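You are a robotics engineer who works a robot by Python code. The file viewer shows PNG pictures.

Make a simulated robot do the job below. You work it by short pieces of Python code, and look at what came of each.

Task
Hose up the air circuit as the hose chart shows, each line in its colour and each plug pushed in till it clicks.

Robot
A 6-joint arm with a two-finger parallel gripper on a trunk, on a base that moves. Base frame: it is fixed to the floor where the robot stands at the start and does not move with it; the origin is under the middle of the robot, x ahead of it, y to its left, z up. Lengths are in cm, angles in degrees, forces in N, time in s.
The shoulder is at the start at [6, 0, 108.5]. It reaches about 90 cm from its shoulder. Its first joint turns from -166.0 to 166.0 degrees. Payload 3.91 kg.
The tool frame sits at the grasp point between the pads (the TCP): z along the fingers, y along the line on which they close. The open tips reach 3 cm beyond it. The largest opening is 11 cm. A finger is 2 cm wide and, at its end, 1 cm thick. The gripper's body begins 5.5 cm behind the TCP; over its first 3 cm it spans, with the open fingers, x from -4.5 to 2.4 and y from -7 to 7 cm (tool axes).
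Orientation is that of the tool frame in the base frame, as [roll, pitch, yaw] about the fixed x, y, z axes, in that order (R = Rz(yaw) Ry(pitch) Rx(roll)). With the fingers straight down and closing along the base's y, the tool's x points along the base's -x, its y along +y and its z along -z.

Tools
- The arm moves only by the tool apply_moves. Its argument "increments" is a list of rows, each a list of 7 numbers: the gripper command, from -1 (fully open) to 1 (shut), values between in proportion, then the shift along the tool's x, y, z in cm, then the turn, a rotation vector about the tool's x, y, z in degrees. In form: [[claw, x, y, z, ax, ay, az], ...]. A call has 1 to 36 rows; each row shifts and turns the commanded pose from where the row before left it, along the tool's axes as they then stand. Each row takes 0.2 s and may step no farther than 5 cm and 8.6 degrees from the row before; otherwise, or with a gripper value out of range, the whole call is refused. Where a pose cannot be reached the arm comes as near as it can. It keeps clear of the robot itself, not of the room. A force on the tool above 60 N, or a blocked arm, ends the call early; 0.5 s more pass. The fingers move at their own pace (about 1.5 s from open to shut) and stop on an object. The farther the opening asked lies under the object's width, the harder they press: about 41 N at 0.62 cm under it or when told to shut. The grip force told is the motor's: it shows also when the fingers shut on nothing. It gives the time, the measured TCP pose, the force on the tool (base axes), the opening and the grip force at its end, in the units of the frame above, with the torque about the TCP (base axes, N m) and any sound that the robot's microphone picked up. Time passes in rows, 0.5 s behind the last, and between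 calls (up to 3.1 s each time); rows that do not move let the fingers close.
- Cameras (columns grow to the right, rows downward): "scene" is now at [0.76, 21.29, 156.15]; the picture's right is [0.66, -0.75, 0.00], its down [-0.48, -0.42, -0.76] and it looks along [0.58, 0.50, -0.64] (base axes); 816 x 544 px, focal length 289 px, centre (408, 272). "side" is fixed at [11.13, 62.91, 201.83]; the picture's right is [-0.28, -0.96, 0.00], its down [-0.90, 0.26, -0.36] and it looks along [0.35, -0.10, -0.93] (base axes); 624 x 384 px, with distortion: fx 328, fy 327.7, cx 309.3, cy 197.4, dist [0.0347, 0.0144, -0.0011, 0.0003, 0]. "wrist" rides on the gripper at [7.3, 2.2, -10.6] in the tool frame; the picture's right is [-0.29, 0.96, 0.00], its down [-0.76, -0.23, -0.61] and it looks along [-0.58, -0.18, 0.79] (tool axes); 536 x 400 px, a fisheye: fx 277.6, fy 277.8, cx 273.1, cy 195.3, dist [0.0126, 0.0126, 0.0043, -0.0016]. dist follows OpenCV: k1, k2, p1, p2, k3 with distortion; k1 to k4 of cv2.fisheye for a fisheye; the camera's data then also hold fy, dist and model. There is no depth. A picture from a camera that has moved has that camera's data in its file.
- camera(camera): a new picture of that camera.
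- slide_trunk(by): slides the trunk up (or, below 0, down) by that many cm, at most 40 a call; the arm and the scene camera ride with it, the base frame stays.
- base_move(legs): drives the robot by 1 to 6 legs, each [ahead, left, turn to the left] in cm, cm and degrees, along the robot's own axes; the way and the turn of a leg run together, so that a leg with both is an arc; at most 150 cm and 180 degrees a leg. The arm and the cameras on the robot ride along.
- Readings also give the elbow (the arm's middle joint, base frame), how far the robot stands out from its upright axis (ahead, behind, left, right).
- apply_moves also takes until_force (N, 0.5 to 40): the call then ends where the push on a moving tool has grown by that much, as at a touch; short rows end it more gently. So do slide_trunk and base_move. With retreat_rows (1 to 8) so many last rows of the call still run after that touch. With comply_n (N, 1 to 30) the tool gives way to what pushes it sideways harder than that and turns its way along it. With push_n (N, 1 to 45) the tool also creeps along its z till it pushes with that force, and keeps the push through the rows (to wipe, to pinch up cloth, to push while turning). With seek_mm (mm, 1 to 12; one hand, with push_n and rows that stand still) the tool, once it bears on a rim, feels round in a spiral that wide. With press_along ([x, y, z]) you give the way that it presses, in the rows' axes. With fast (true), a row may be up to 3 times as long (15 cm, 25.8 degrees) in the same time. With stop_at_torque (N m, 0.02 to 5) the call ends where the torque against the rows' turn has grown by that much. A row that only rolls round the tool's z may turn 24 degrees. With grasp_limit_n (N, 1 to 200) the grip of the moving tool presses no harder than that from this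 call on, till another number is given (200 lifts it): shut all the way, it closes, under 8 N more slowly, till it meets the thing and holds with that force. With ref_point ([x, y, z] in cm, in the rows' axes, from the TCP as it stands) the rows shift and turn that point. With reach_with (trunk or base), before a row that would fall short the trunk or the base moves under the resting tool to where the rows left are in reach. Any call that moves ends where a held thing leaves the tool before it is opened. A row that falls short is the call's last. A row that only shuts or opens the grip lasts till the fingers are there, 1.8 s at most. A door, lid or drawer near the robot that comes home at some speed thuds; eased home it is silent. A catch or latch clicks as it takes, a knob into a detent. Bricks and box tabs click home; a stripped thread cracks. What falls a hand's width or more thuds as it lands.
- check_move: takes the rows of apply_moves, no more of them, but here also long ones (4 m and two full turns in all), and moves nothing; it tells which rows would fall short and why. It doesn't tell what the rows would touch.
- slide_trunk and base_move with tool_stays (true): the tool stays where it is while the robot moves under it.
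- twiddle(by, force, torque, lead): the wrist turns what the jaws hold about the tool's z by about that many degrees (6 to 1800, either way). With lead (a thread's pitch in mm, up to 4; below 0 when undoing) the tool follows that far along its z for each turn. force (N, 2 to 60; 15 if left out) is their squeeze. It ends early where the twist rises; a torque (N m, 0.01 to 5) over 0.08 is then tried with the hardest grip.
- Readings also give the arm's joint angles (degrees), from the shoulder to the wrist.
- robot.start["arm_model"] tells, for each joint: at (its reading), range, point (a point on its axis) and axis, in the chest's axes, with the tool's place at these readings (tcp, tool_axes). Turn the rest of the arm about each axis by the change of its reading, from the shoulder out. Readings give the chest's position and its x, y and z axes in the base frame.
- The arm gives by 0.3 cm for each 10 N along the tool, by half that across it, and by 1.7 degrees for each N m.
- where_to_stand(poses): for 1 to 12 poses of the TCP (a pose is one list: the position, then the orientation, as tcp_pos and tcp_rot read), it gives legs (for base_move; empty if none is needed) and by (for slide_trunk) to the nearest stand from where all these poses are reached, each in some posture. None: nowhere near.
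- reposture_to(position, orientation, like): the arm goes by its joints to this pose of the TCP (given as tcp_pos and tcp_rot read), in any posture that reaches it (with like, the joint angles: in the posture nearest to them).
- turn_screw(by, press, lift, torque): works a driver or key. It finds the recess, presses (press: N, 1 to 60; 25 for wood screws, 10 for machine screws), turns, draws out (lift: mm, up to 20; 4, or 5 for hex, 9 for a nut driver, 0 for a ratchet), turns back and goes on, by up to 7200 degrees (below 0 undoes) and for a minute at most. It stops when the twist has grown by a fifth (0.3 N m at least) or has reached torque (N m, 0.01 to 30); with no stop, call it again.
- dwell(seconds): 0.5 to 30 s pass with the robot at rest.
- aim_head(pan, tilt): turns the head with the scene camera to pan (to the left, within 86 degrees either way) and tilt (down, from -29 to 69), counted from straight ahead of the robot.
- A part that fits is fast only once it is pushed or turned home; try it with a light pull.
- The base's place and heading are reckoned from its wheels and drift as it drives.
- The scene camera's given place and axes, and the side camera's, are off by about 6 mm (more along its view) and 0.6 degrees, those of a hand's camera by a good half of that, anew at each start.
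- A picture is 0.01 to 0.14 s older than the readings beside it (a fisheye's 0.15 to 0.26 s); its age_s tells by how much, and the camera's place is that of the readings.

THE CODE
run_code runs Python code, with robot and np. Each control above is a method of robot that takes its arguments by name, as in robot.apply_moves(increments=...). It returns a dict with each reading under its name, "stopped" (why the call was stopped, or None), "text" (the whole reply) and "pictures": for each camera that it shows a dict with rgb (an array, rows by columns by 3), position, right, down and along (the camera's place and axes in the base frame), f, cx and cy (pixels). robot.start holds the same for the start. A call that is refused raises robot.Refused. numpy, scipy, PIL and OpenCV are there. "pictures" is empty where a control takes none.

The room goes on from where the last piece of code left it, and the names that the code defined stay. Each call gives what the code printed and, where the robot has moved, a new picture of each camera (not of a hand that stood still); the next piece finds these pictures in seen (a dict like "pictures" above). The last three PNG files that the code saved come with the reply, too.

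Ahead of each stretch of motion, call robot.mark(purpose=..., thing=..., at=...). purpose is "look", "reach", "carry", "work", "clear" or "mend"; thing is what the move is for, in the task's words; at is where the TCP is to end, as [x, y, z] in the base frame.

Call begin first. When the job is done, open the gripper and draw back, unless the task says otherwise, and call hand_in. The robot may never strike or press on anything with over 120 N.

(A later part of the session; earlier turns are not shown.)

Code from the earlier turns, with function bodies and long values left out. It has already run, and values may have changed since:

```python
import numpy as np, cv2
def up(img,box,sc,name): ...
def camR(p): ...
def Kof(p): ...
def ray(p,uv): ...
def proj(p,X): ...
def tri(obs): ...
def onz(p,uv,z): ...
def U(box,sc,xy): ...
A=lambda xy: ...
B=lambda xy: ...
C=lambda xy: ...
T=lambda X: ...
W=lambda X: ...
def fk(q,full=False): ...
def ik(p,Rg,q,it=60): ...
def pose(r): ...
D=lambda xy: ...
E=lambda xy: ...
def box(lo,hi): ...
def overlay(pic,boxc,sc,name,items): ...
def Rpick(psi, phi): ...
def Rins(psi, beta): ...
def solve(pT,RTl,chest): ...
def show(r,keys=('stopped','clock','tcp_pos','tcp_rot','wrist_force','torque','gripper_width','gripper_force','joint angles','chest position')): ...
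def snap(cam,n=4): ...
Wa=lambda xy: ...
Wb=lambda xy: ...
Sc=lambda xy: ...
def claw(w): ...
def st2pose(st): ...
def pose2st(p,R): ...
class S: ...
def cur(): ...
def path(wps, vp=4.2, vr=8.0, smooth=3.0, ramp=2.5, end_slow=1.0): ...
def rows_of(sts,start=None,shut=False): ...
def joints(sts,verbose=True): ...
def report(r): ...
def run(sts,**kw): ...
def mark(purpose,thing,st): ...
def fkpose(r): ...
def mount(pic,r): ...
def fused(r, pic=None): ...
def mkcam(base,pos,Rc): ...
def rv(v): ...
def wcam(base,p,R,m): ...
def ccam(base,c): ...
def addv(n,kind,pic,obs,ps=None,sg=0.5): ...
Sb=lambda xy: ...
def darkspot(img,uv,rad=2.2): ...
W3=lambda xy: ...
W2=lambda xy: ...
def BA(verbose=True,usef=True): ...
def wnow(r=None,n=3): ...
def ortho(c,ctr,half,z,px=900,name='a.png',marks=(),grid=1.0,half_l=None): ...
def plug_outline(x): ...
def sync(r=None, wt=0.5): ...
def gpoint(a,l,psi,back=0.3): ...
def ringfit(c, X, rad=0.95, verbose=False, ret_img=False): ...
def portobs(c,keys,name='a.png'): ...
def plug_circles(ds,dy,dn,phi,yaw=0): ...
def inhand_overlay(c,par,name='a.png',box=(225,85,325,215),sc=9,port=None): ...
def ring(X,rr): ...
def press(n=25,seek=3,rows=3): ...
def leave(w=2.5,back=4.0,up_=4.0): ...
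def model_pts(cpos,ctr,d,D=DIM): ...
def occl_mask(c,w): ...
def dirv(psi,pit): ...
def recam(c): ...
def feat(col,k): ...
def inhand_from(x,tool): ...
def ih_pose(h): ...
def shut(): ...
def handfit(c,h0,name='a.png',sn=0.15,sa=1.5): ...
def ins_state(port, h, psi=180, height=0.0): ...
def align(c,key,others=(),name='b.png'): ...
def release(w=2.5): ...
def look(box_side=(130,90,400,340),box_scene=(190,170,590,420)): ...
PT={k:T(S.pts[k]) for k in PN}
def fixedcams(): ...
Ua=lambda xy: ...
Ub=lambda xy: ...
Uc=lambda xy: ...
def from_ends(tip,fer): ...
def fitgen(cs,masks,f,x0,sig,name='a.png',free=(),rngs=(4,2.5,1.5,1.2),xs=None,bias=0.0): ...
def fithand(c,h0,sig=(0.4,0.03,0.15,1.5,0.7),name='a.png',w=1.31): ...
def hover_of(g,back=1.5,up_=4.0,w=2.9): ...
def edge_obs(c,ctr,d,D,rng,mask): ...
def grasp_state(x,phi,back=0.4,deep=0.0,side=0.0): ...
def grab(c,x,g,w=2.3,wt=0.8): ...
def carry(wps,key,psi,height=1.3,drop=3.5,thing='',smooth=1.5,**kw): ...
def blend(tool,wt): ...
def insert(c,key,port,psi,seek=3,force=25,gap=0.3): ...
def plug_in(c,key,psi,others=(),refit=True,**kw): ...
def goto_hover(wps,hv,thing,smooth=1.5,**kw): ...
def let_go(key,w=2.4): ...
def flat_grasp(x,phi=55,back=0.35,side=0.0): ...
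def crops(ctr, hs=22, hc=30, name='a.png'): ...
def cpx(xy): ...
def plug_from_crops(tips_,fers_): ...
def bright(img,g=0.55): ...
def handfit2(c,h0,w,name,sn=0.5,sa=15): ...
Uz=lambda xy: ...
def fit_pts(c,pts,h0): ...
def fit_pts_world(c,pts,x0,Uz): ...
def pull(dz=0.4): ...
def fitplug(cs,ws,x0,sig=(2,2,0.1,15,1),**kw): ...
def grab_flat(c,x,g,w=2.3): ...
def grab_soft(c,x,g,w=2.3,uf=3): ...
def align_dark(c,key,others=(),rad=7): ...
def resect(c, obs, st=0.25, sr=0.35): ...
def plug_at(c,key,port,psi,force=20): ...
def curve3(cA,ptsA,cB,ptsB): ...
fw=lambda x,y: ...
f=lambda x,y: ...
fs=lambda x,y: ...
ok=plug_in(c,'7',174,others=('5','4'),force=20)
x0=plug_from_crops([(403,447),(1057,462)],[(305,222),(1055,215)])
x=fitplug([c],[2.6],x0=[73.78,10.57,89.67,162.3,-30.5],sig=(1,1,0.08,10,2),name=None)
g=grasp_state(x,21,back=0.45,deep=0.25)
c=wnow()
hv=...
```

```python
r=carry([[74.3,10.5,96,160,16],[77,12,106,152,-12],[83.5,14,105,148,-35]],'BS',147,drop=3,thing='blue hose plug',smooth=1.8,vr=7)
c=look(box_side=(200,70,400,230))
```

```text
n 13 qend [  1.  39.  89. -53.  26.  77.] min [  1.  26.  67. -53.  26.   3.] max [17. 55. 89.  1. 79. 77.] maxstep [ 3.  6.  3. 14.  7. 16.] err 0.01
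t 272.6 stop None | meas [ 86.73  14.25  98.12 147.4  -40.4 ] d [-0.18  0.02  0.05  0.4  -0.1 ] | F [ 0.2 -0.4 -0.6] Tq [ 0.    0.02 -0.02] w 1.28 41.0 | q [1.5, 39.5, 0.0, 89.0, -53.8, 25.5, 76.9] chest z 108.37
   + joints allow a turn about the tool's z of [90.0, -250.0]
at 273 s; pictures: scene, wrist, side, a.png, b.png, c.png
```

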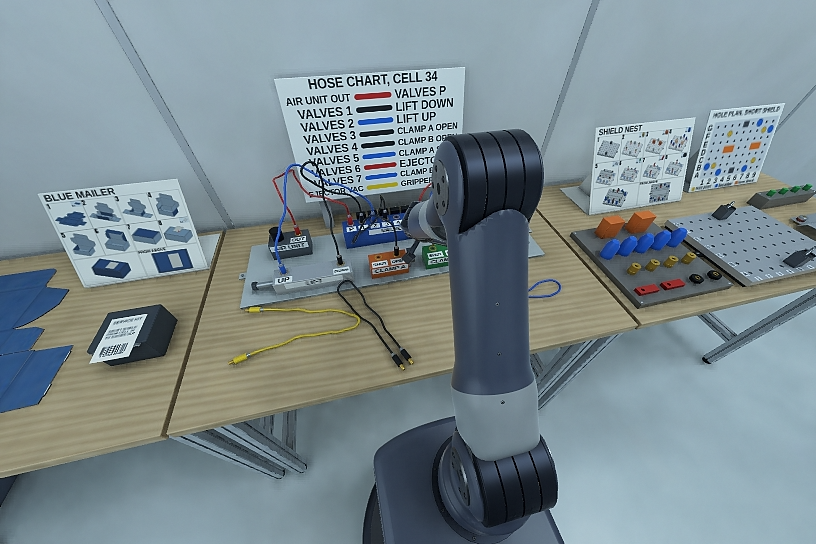

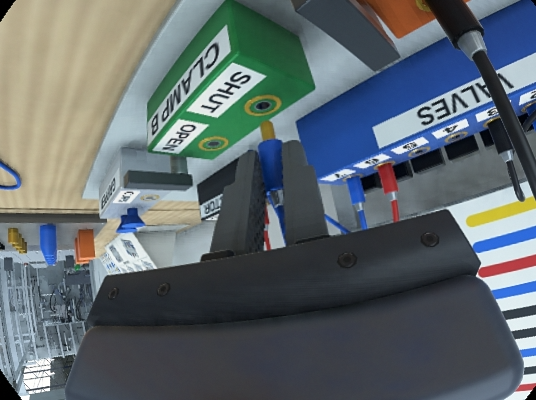

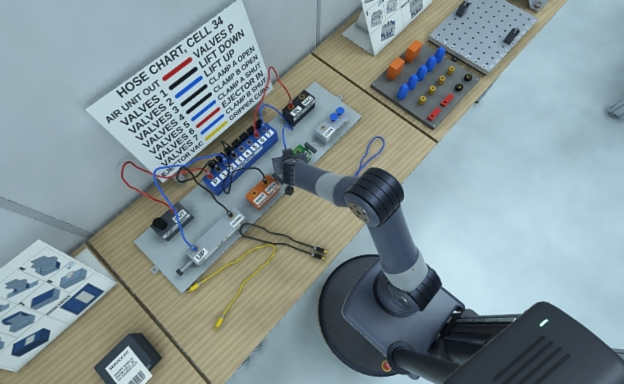

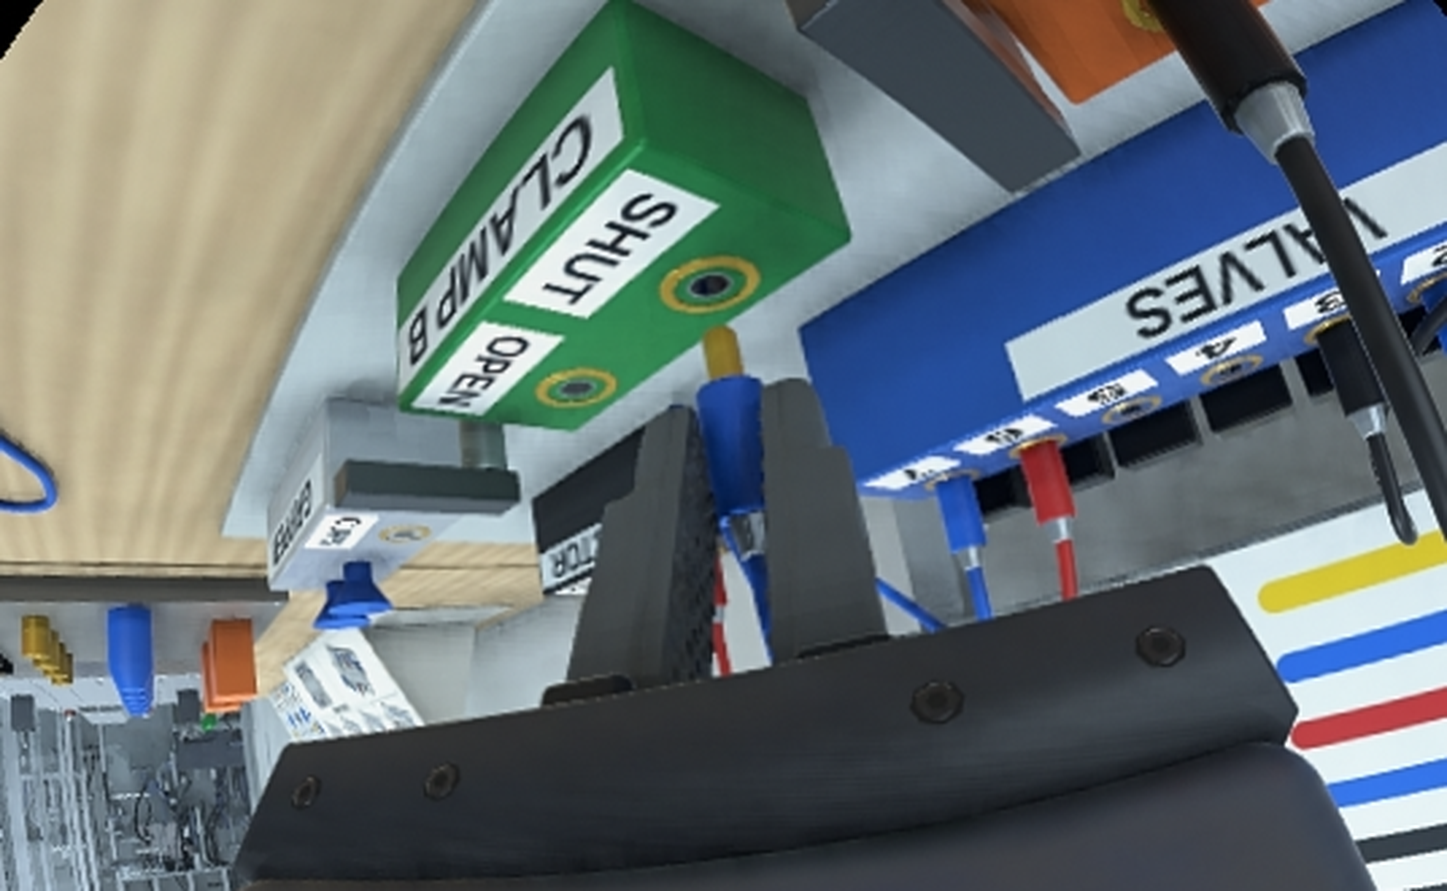

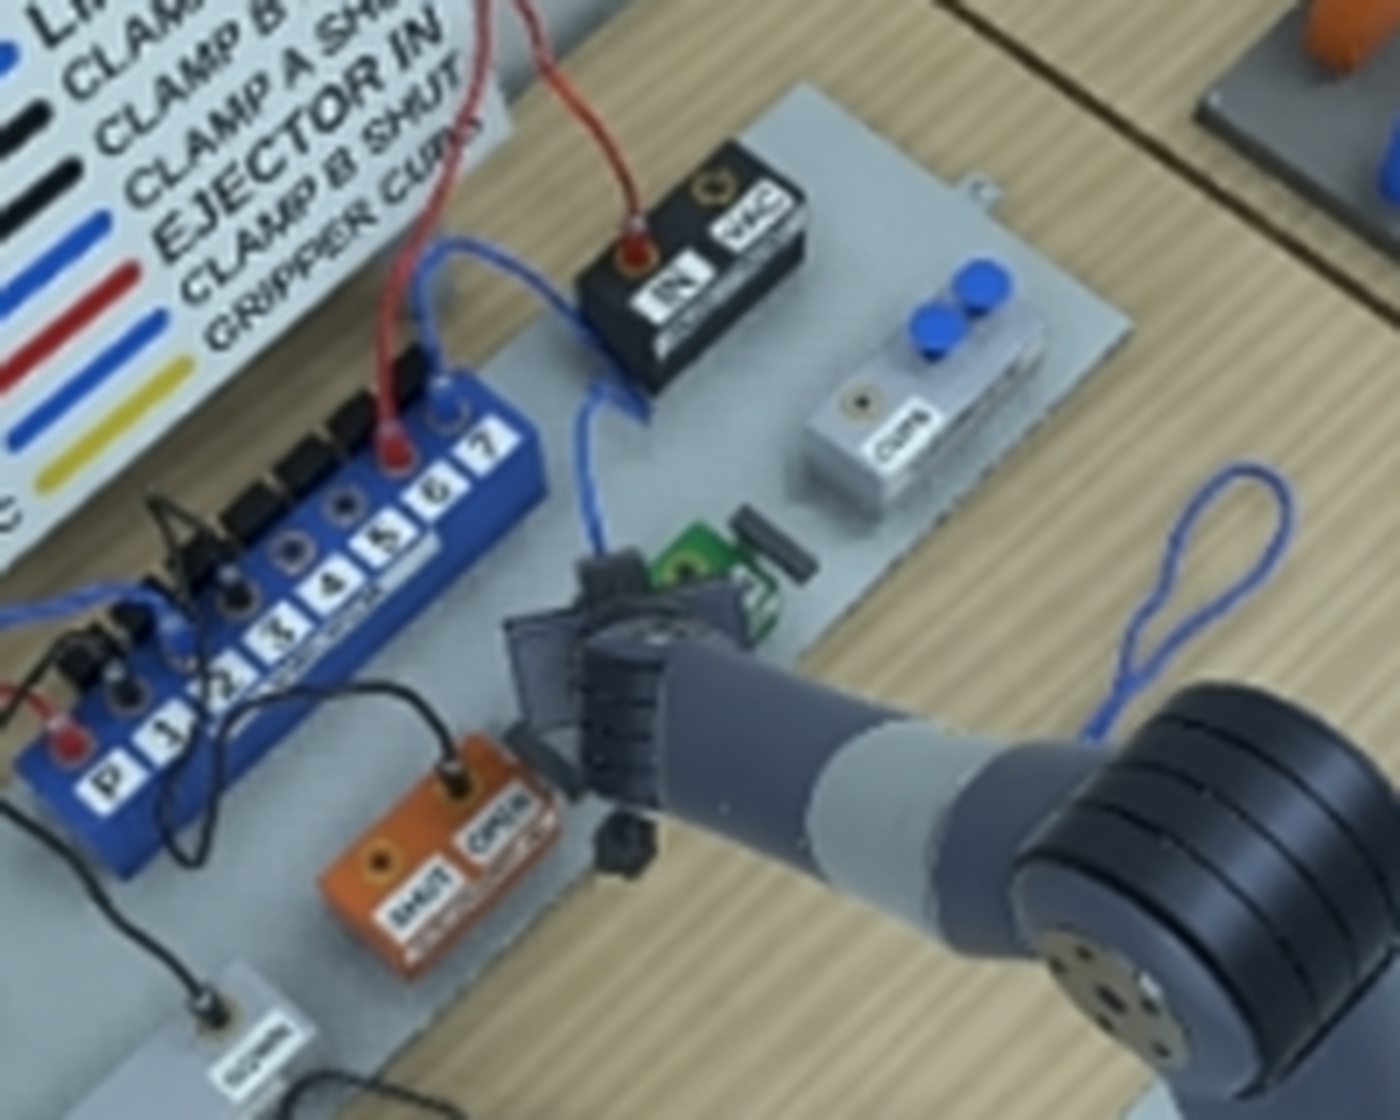

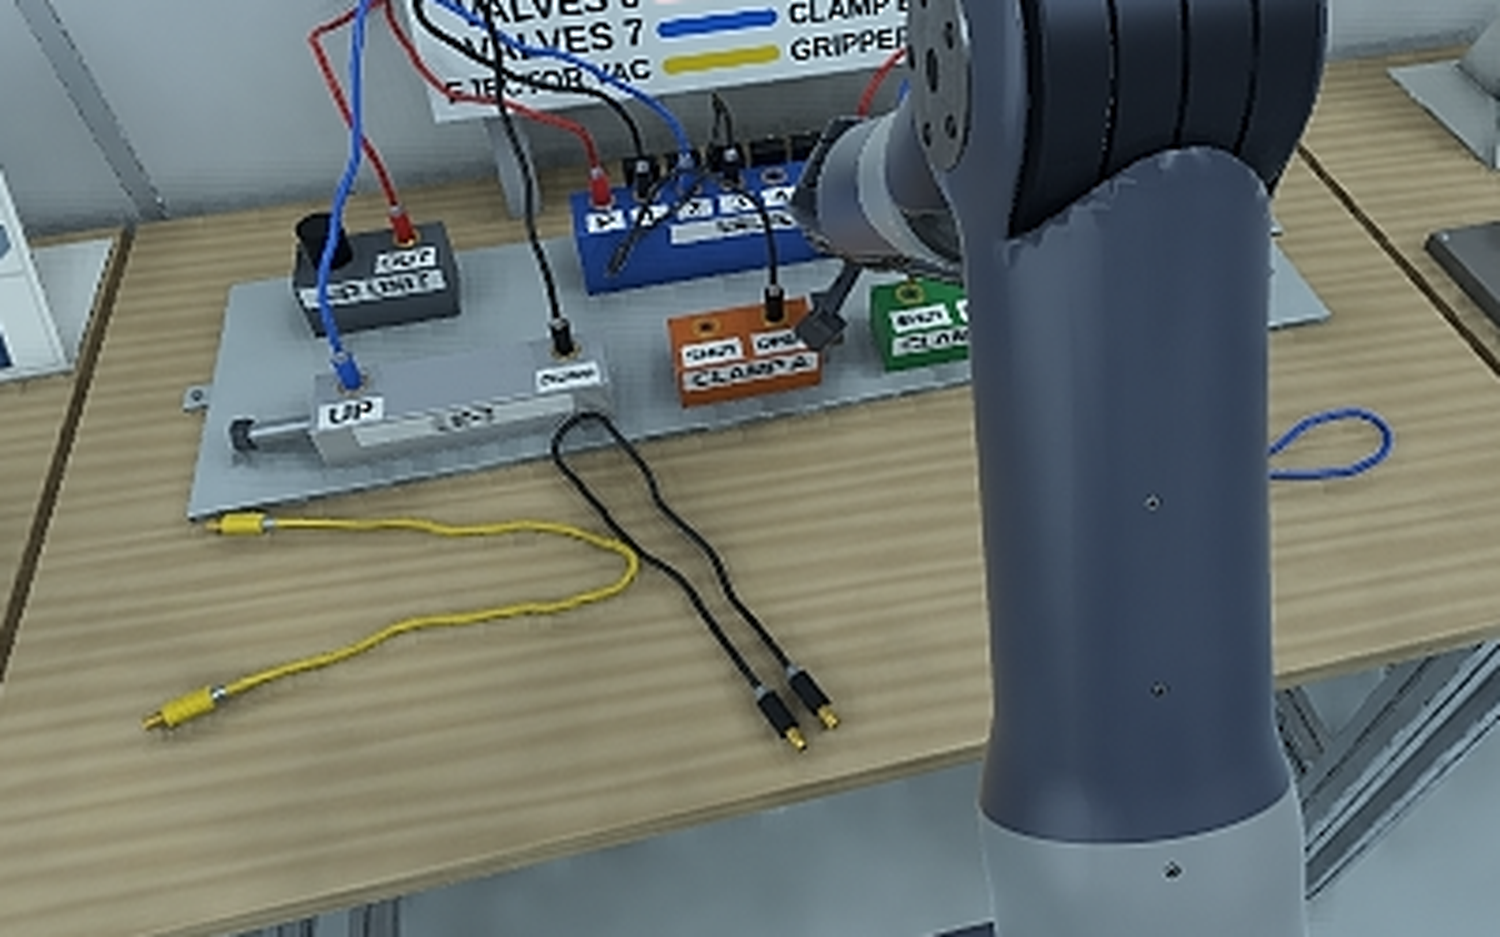

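```python
c=wnow()
S.h=handfit(c,S.h,name=None,sn=0.06,sa=0.6)
obs=portobs(c,['BS','BO','4','5'],name='d.png')
F=resect(c,{'BS':(obs['BS'],0.3),'BO':(obs['BO'],0.5),'4':(obs['4'],1.0),'5':(obs['5'],1.0)},st=0.15,sr=0.25);d=F('BS')-PT['BS'];print(d)
assert np.abs(d).max()<0.35
print(plug_at(c,'BS',F('BS'),147))
c=look(box_side=(200,70,400,230))
```

```text
fit [ 0.099 -0.039  0.307 49.301  0.267 -0.023] +- [0.024 0.01  0.049 0.512 0.219 0.084] pts [40]
BS [262.4 105.6] [ 0.25 -0.12] 47.1 1.0
BO [213.1 143.5] [ 0.22 -0.18] 35.1 0.99
4 [455.7 136.6] [0.72 0.  ] 26.6 1.02
5 [418.8 151.3] [ 0.69 -0.07] 23.1 1.01
d [0.07 0.03 0.14] [ 0.04 -0.05 -0.01] sd [0.07 0.03 0.05 0.18 0.23 0.18]
{'BS': [-0.0, -0.1], 'BO': [0.1, 0.1], '4': [-0.1, -0.1], '5': [-0.1, 0.0]}
[0.07786652 0.03595133 0.13758671]
corr [ 0.17 -0.09 -0.94 -0.3  -0.32]
t 273.3 stop None | meas [ 87.04  14.23  97.2  146.93 -41.1 ] d [ 0.01 -0.    0.04 -0.07 -0.4 ] | F [-0.6 -0.1  0.1] Tq [0.05 0.02 0.01] w 1.28 41.1 | q [1.1, 40.9, 0.0, 88.7, -57.4, 25.6, 81.1] chest z 108.37
   + joints allow a turn about the tool's z of [90.0, -250.0]
t 276.8 stop stopped in row 3: it sank and bears again, or is held from two sides; the commanded pose is now the measured one | meas [ 86.86  14.26  95.41 146.83 -42.  ] d [-0.16  0.03 -1.74 -0.17 -1.3 ] | F [-1.4 -1.   2.6] Tq [-0.01  0.05 -0.01] w 1.33 40.9 | q [0.9, 42.8, 0.0, 90.1, -65.7, 24.2, 90.0] chest z 108.46
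   + mean force [-1.35, -0.56, 6.83]
   + joints allow a turn about the tool's z of [80.0, -260.0]
   + the tool went since the first touch [-0.12, -0.02, -1.25]
   + heard snap
   + stopped in row 3 it sank and bears again, or is held from two sides; the commanded pose is now the measured one
depth 1.44 lateral [-0.16  0.03] heard snap
t 277.3 stop None | meas [ 86.87  14.25  95.41 146.93 -41.6 ] d [ 0.01 -0.01 -0.32  0.1   0.4 ] | F [-0.7  2.1 -5.8] Tq [0.14 0.14 0.01] w 1.33 41.2 | q [1.0, 42.7, 0.0, 90.0, -64.7, 24.0, 88.9] chest z 108.47
   + joints allow a turn about the tool's z of [80.0, -260.0]
PULL rose -0.0 Fz -5.8
True
at 277 s; pictures: scene, wrist, side, a.png, b.png, c.png
```

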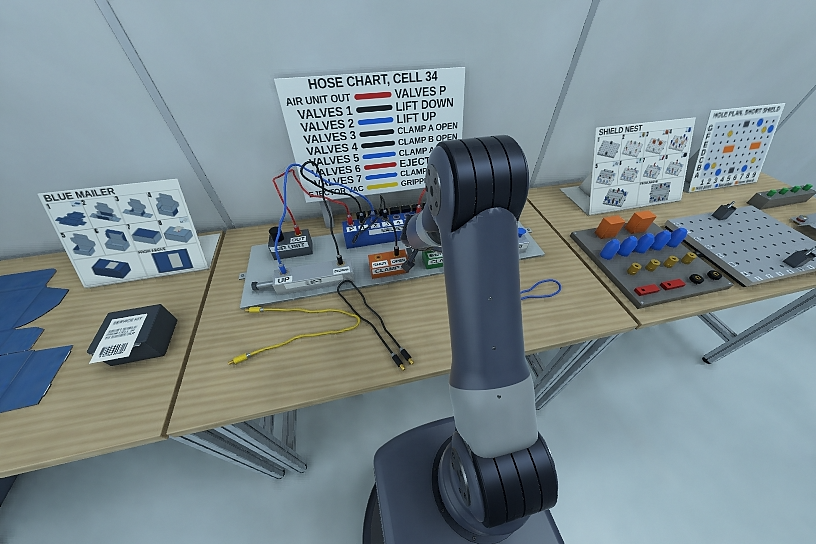

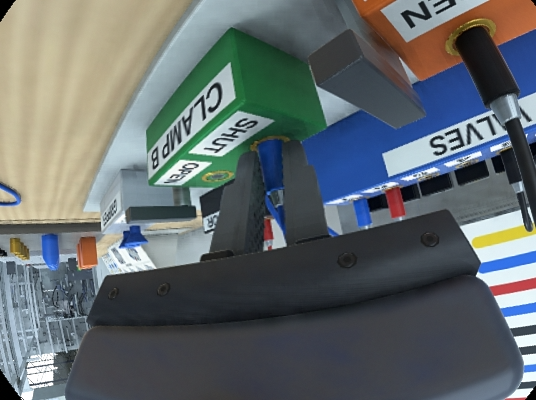

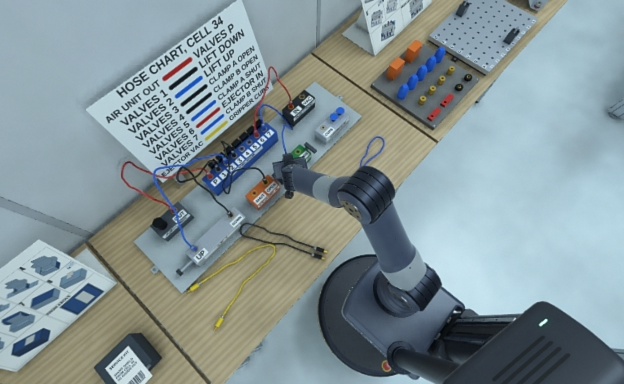

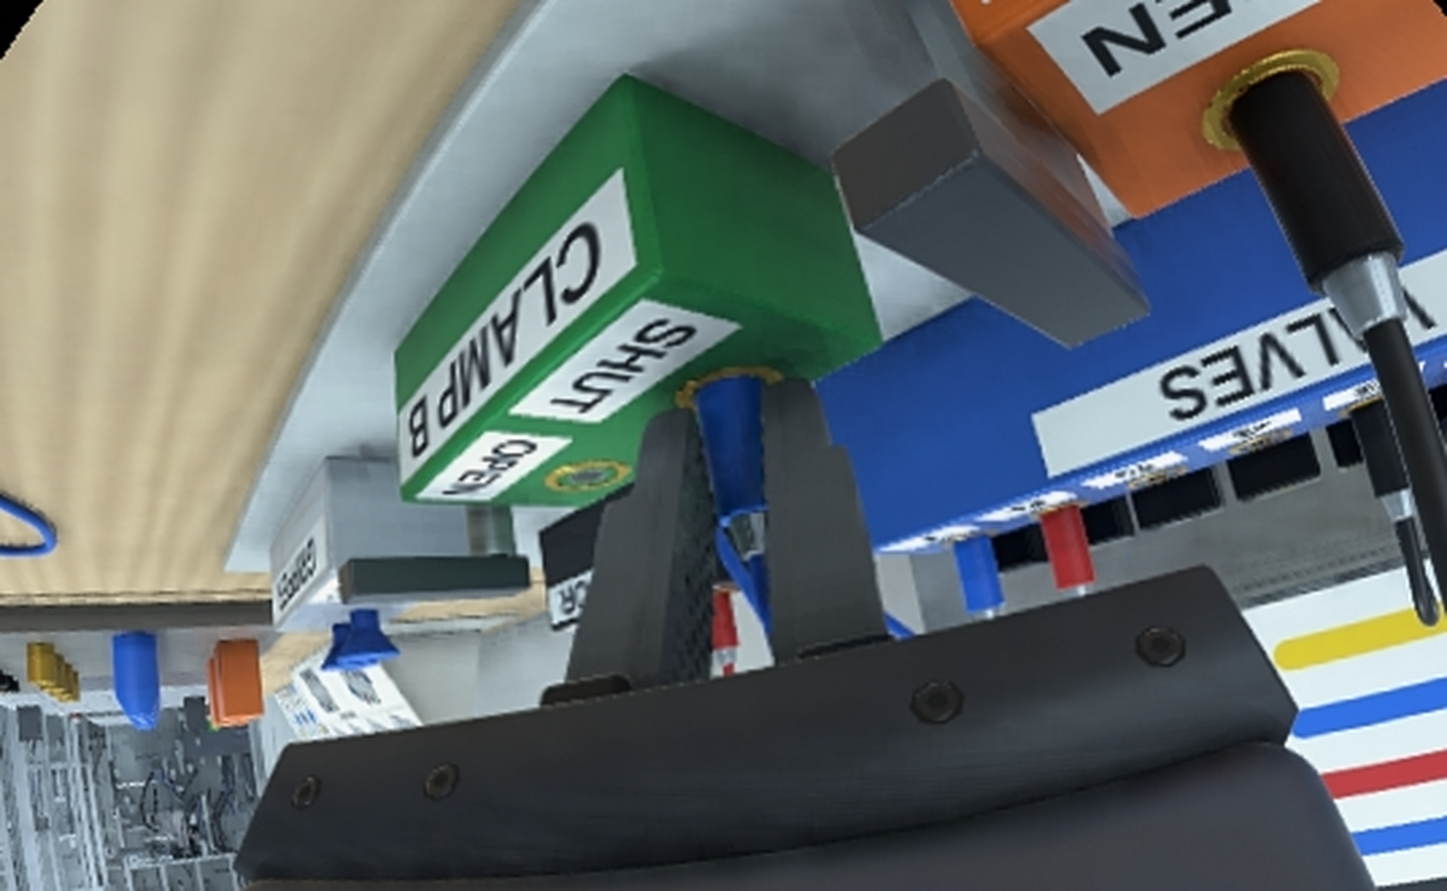

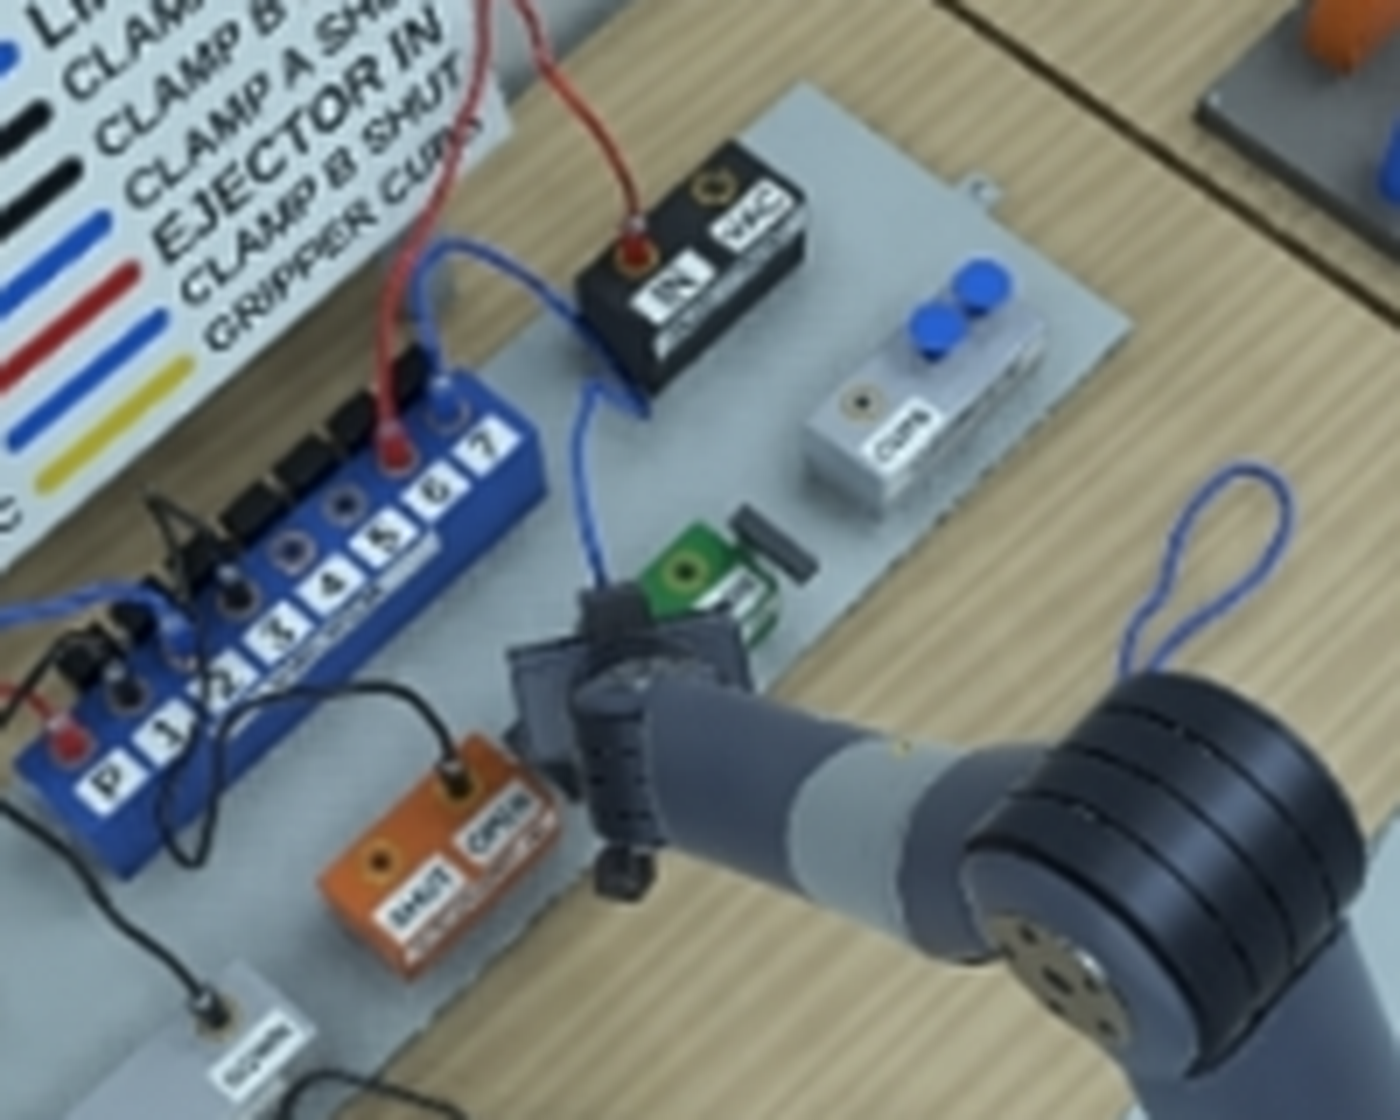

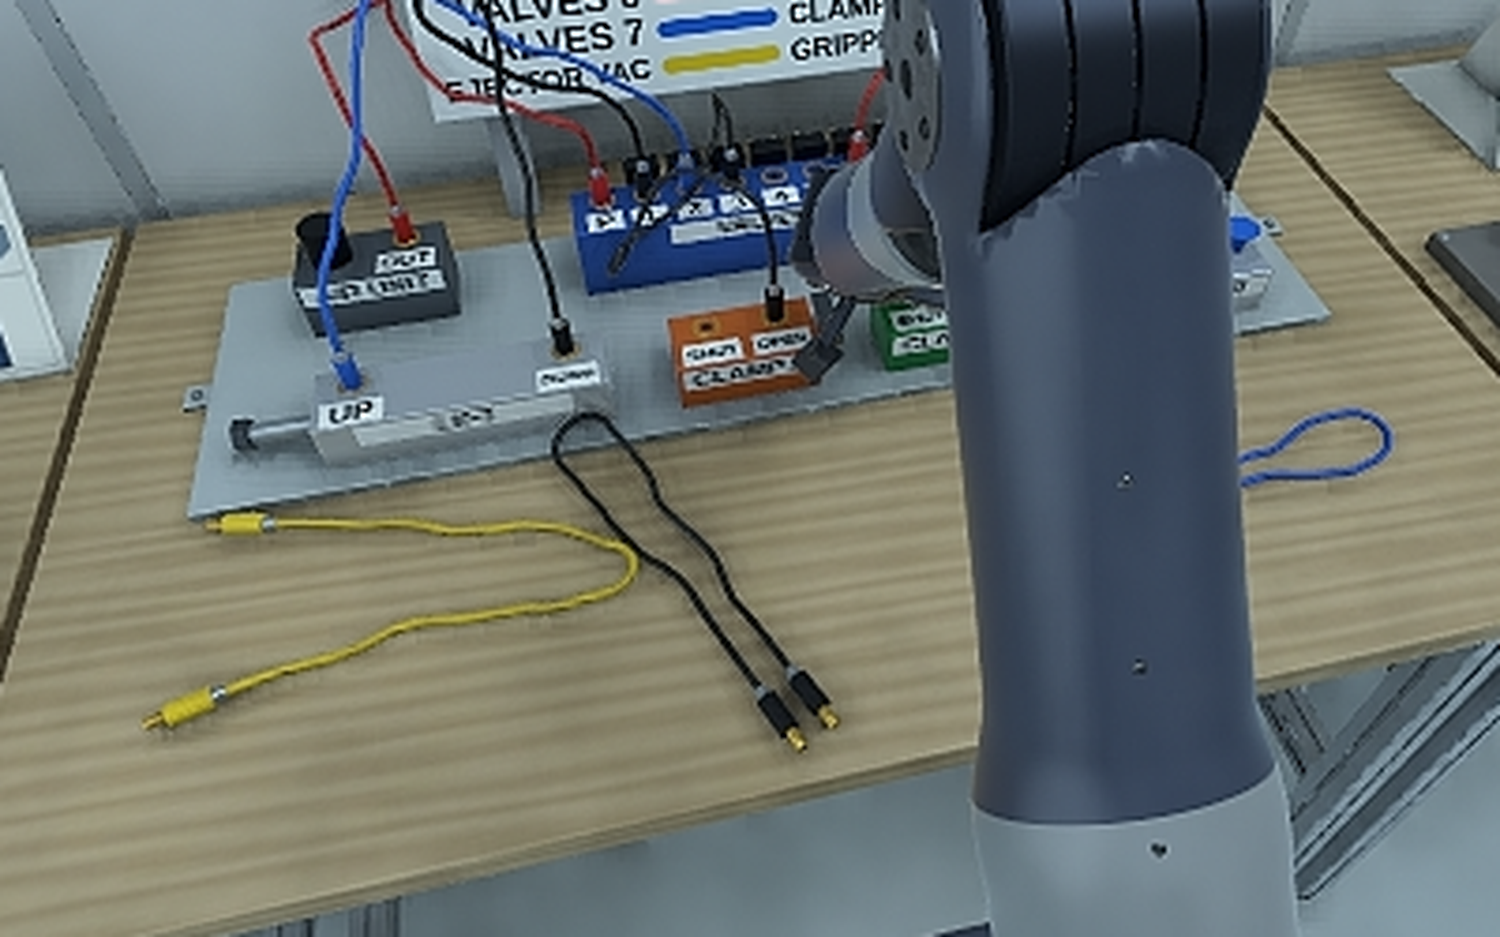

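```python
x0=[66.1,8.2,88.8,91,0]
g=flat_grasp(x0,54);hv=hover_of(g,2.0,4.0,w=2.6)
lv=leave(2.2,4,3);lv[4]=-38
wps=[lv,[75,14,103,135,-8,2.6],[68,8,99,105,32,2.6]]
Q=joints(path(wps+[hv,g+[2.6]],smooth=1.5))
assert np.abs(Q[:,4]).max()<112
let_go('BS',2.2)
r=goto_hover(wps,hv,'last blue hose plug')
c=look()
x=fitplug([c],[2.6],x0=x0,sig=(2,2,0.1,15,1),name='d.png')
```

```text
n 18 qend [42. 59. 79. 37. 86. 30.] min [ -1.  29.  77. -65.  24.  30.] max [43. 59. 93. 37. 90. 89.] maxstep [ 4.  5.  2. 18.  8. 16.] err 0.01
t 278.5 stop None | meas [ 86.83  14.15  95.43 146.96 -41.4 ] d [-0.03 -0.11 -0.3   0.13  0.6 ] | F [ 0.  -0.1 -0.2] Tq [-0.01  0.01  0.01] w 2.21 0.1 | q [1.1, 42.7, 0.0, 90.0, -64.1, 23.9, 88.3] chest z 108.49
   + mean force [-0.26, 0.53, -0.65]
   + joints allow a turn about the tool's z of [80.0, -260.0]
n 17 qend [44. 56. 76. 36. 91. 33.] min [ -1.  29.  76. -64.  24.  33.] max [44. 56. 93. 36. 91. 88.] maxstep [ 4.  4.  2. 18.  8. 16.] err 0.01
t 282.8 stop None | meas [66.21  5.98 92.53 90.9  54.  ] d [ 0.06  0.13 -0.16 -0.1   0.  ] | F [ 0.2 -0.7  0.5] Tq [0.   0.02 0.02] w 2.52 0.1 | q [44.0, 56.0, 0.0, 76.2, 36.3, 90.7, 32.1] chest z 108.46
   + joints allow a turn about the tool's z of [140.0, -200.0]
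fit [65.976  8.192 88.697 90.648  0.194 -0.   ] +- [0.015 0.042 0.083 0.348 0.636 0.001] pts [61]
at 283 s; pictures: scene, wrist, side, b.png, c.png, d.png
```

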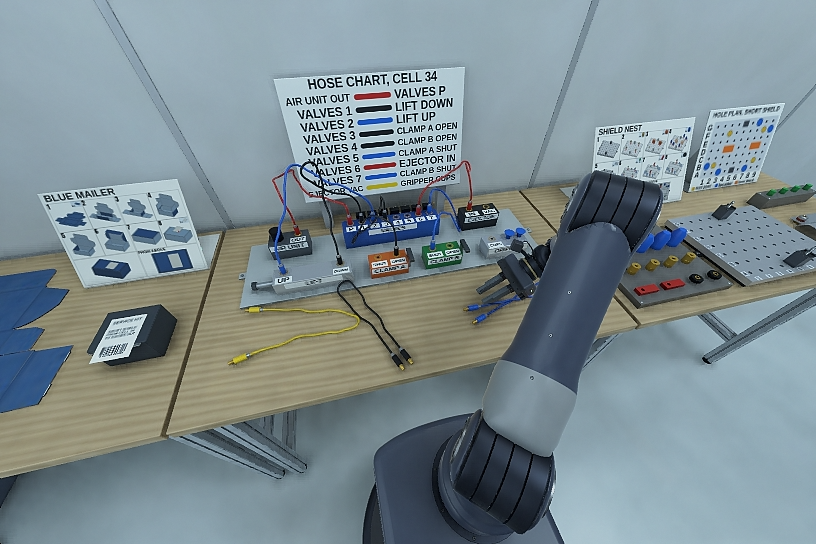

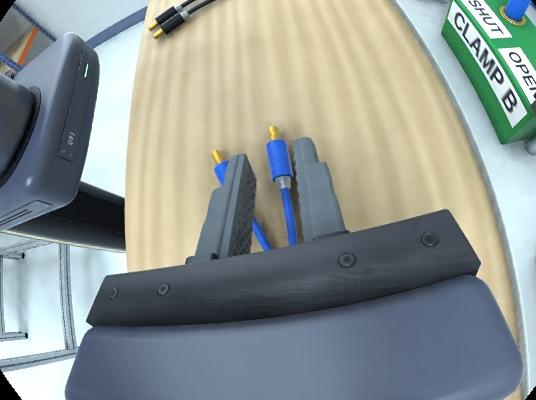

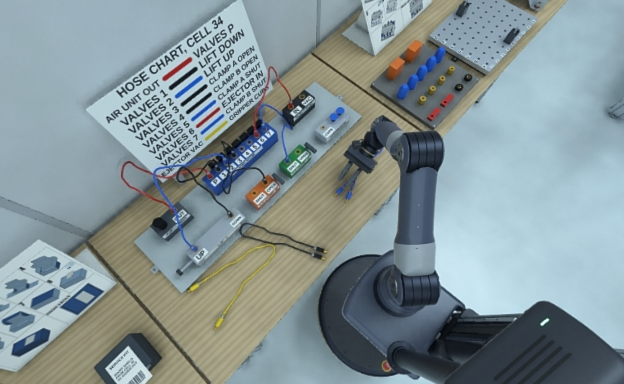

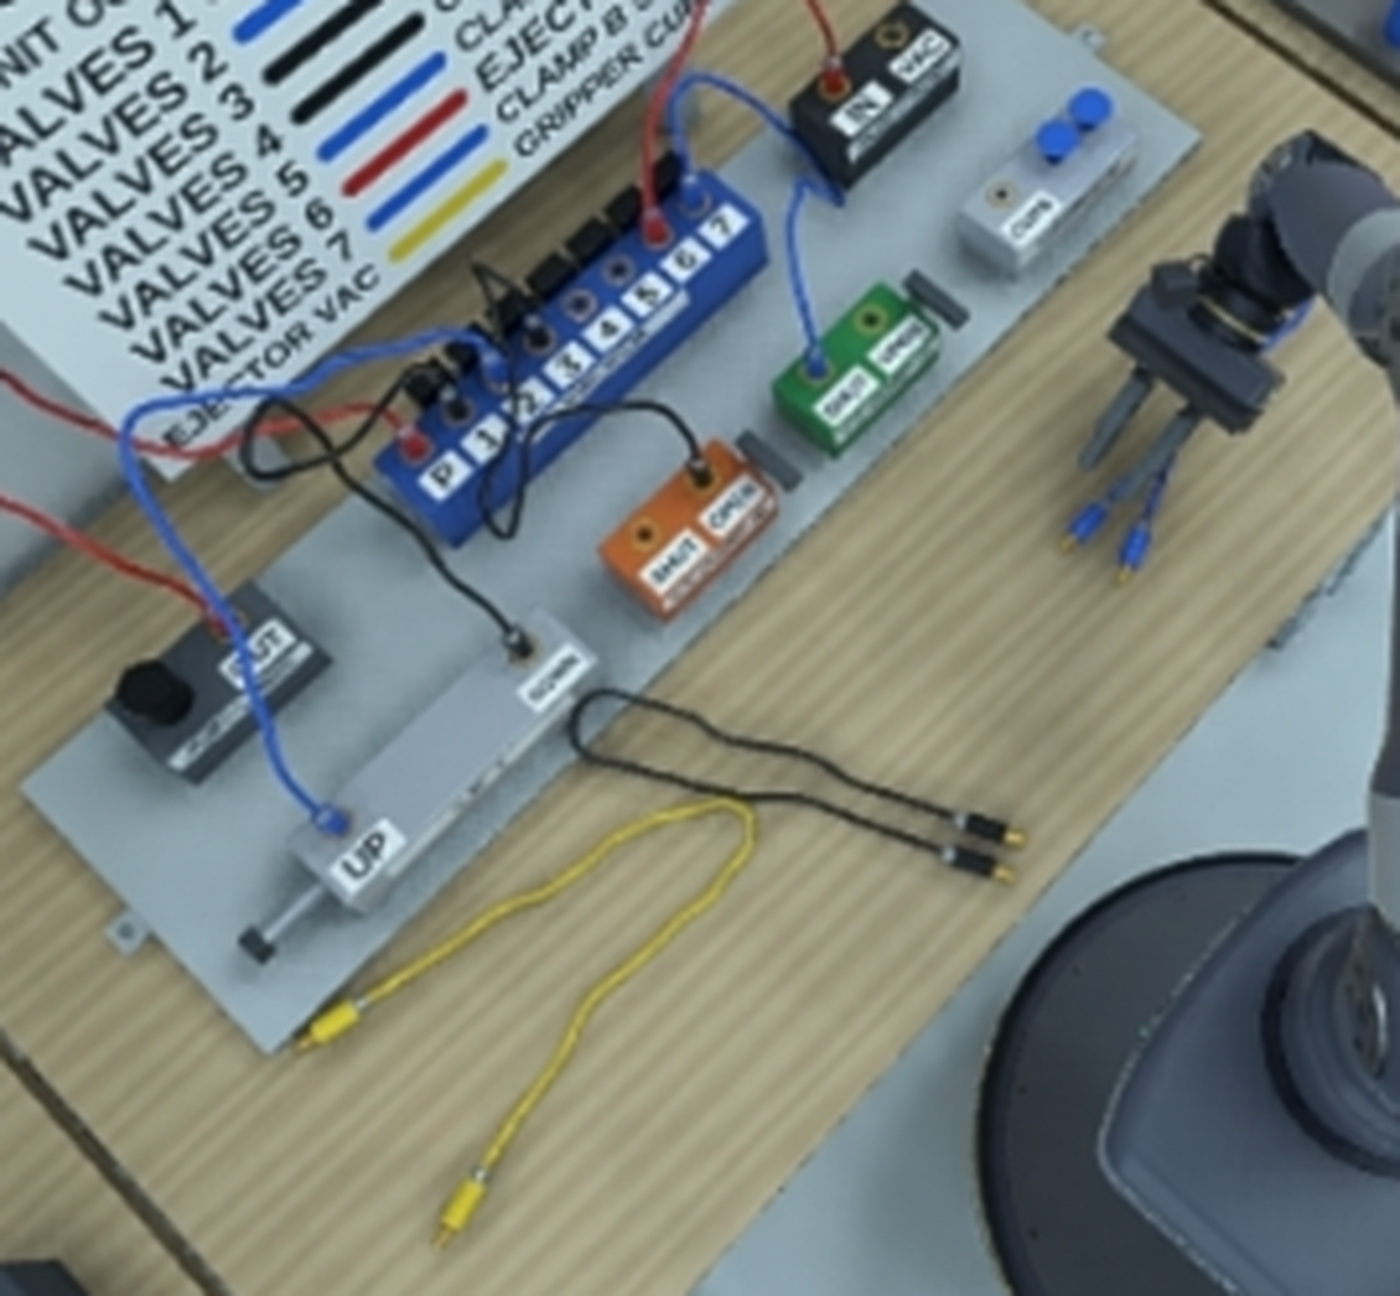

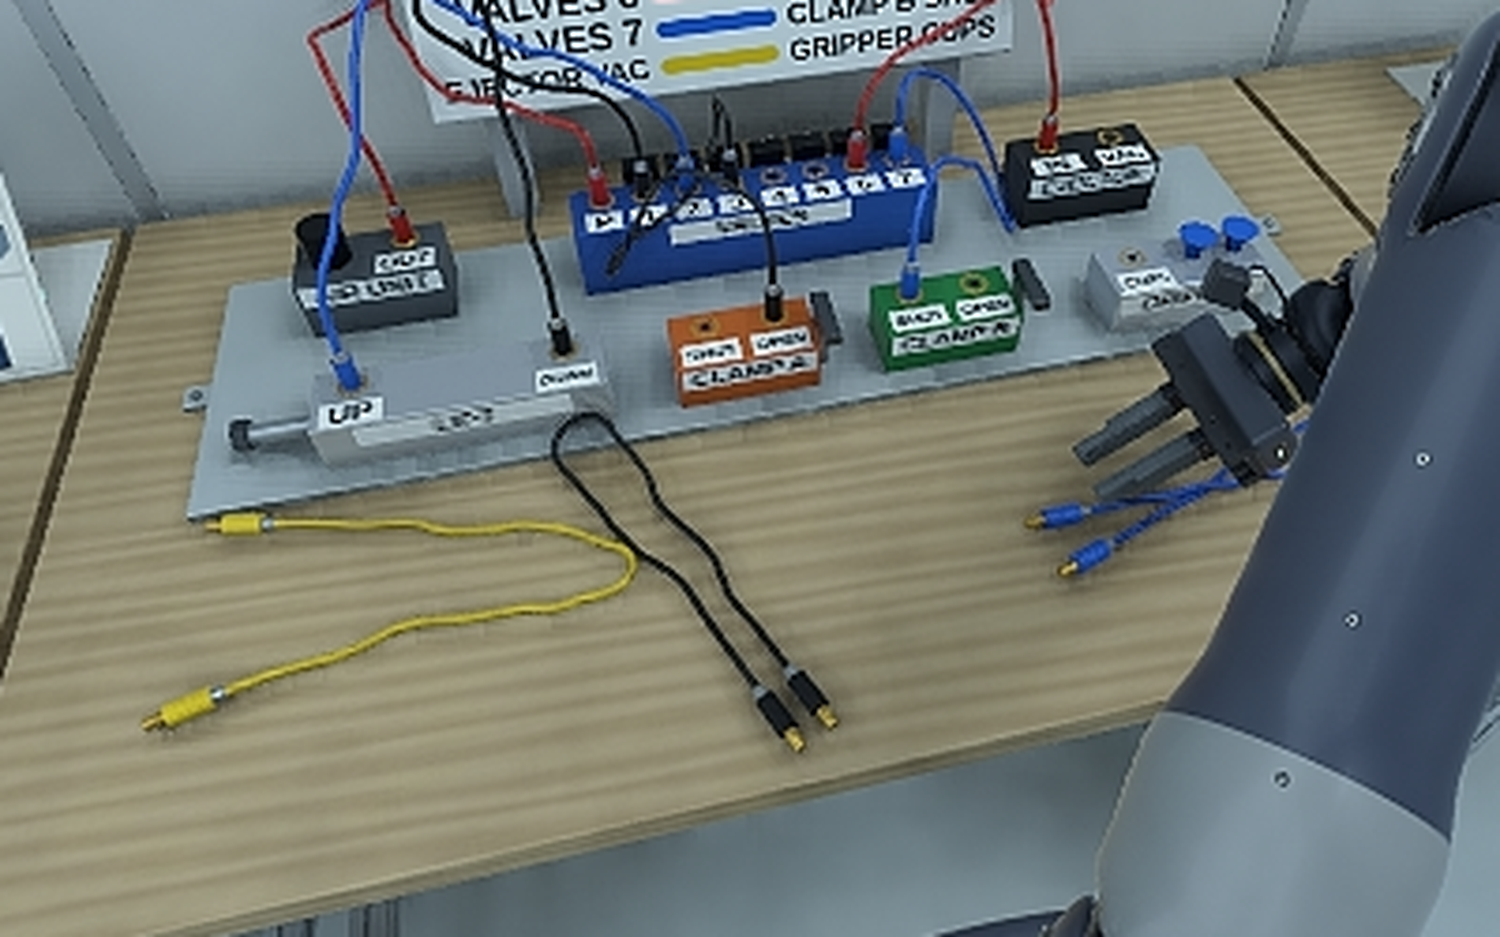

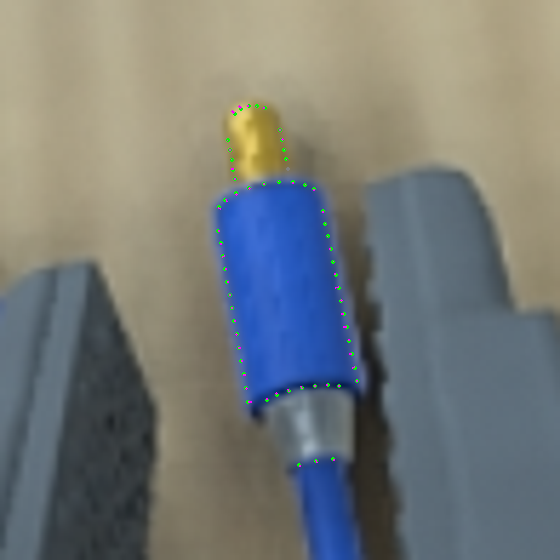

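```python
g=flat_grasp(x,54,back=0.45)
r=grab_flat(c,x,g,w=2.1)
c=wnow();S.h=handfit(c,S.h,name='d.png')
assert 1.2<r['gripper_width']<1.45
wps=[[66,8,94,92,48,0],[64,11,110,125,12,0],[60.5,19,127,160,-25,0],[58.5,27,132,176,-35,0]]
sts=path(wps,smooth=2,vp=3.6);joints(sts)
mark('carry','blue hose plug to VALVES 5',wps[-1])
r=run(np.vstack([sts,sts[-1:]]),)
S.side=snap('side',1);S.scene=snap('scene',1)
up(S.side['rgb'],(200,80,420,300),5.5,'b.png');up(S.scene['rgb'],(280,60,600,400),3.6,'c.png')
```

```text
t 283.7 stop None | meas [66.14  7.89 89.25 90.93 54.1 ] d [0.15 0.15 0.12 0.28 0.1 ] | F [ 0.2  0.3 -0.3] Tq [-0.   -0.02 -0.01] w 2.12 0.0 | q [42.5, 58.7, 0.0, 78.6, 37.2, 86.4, 30.3] chest z 108.46
   + joints allow a turn about the tool's z of [140.0, -200.0]
t 285.4 stop stopped in row 6: the force on the tool changed by as much as was asked; the commanded pose now lies on the row's line, as far along as the tool got | meas [65.92  7.81 88.74 90.93 54.1 ] d [-0.06  0.07  0.56  0.28  0.1 ] | F [-0.2 -0.1  0.4] Tq [ 0.02 -0.01  0.  ] w 2.12 0.1 | q [42.7, 59.3, 0.0, 78.8, 37.1, 85.8, 29.8] chest z 108.46
   + joints allow a turn about the tool's z of [140.0, -200.0]
   + stopped in row 6 the force on the tool changed by as much as was asked; the commanded pose now lies on the row's line, as far along as the tool got
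t 285.9 stop None | meas [65.87  7.68 88.62 90.93 54.1 ] d [-0.05 -0.14 -0.12  0.    0.  ] | F [-0.3  0.8  0.7] Tq [ 0.   -0.05 -0.03] w 1.34 41.2 | q [42.7, 59.4, 0.0, 78.6, 37.1, 85.9, 29.9] chest z 108.47
   + mean force [0.19, 0.07, 0.03]
   + joints allow a turn about the tool's z of [140.0, -200.0]
h geom [ 0.45  0.    0.02 53.91  0.  ]
fit [ 0.386 -0.039  0.088 53.705  0.014 -0.016] +- [0.039 0.012 0.077 0.603 0.208 0.083] pts [43]
n 19 qend [-17. -20.  90. -13.  78.  22.] min [-17. -20.  79. -13.  78.  20.] max [43. 59. 91. 37. 86. 36.] maxstep [7. 6. 1. 5. 1. 2.] err 0.0
t 290.9 stop None | meas [ 58.6   27.19 131.84 175.39 -35.2 ] d [ 0.1   0.19 -0.16 -0.61 -0.2 ] | F [ 0.7  0.5 -0.3] Tq [-0.04  0.03  0.03] w 1.34 40.7 | q [-17.3, -19.8, 0.0, 89.8, -13.4, 77.4, 22.4] chest z 108.53
   + joints allow a turn about the tool's z of [150.0, -190.0]
at 291 s; pictures: scene, wrist, side, d.png, b.png, c.png
```

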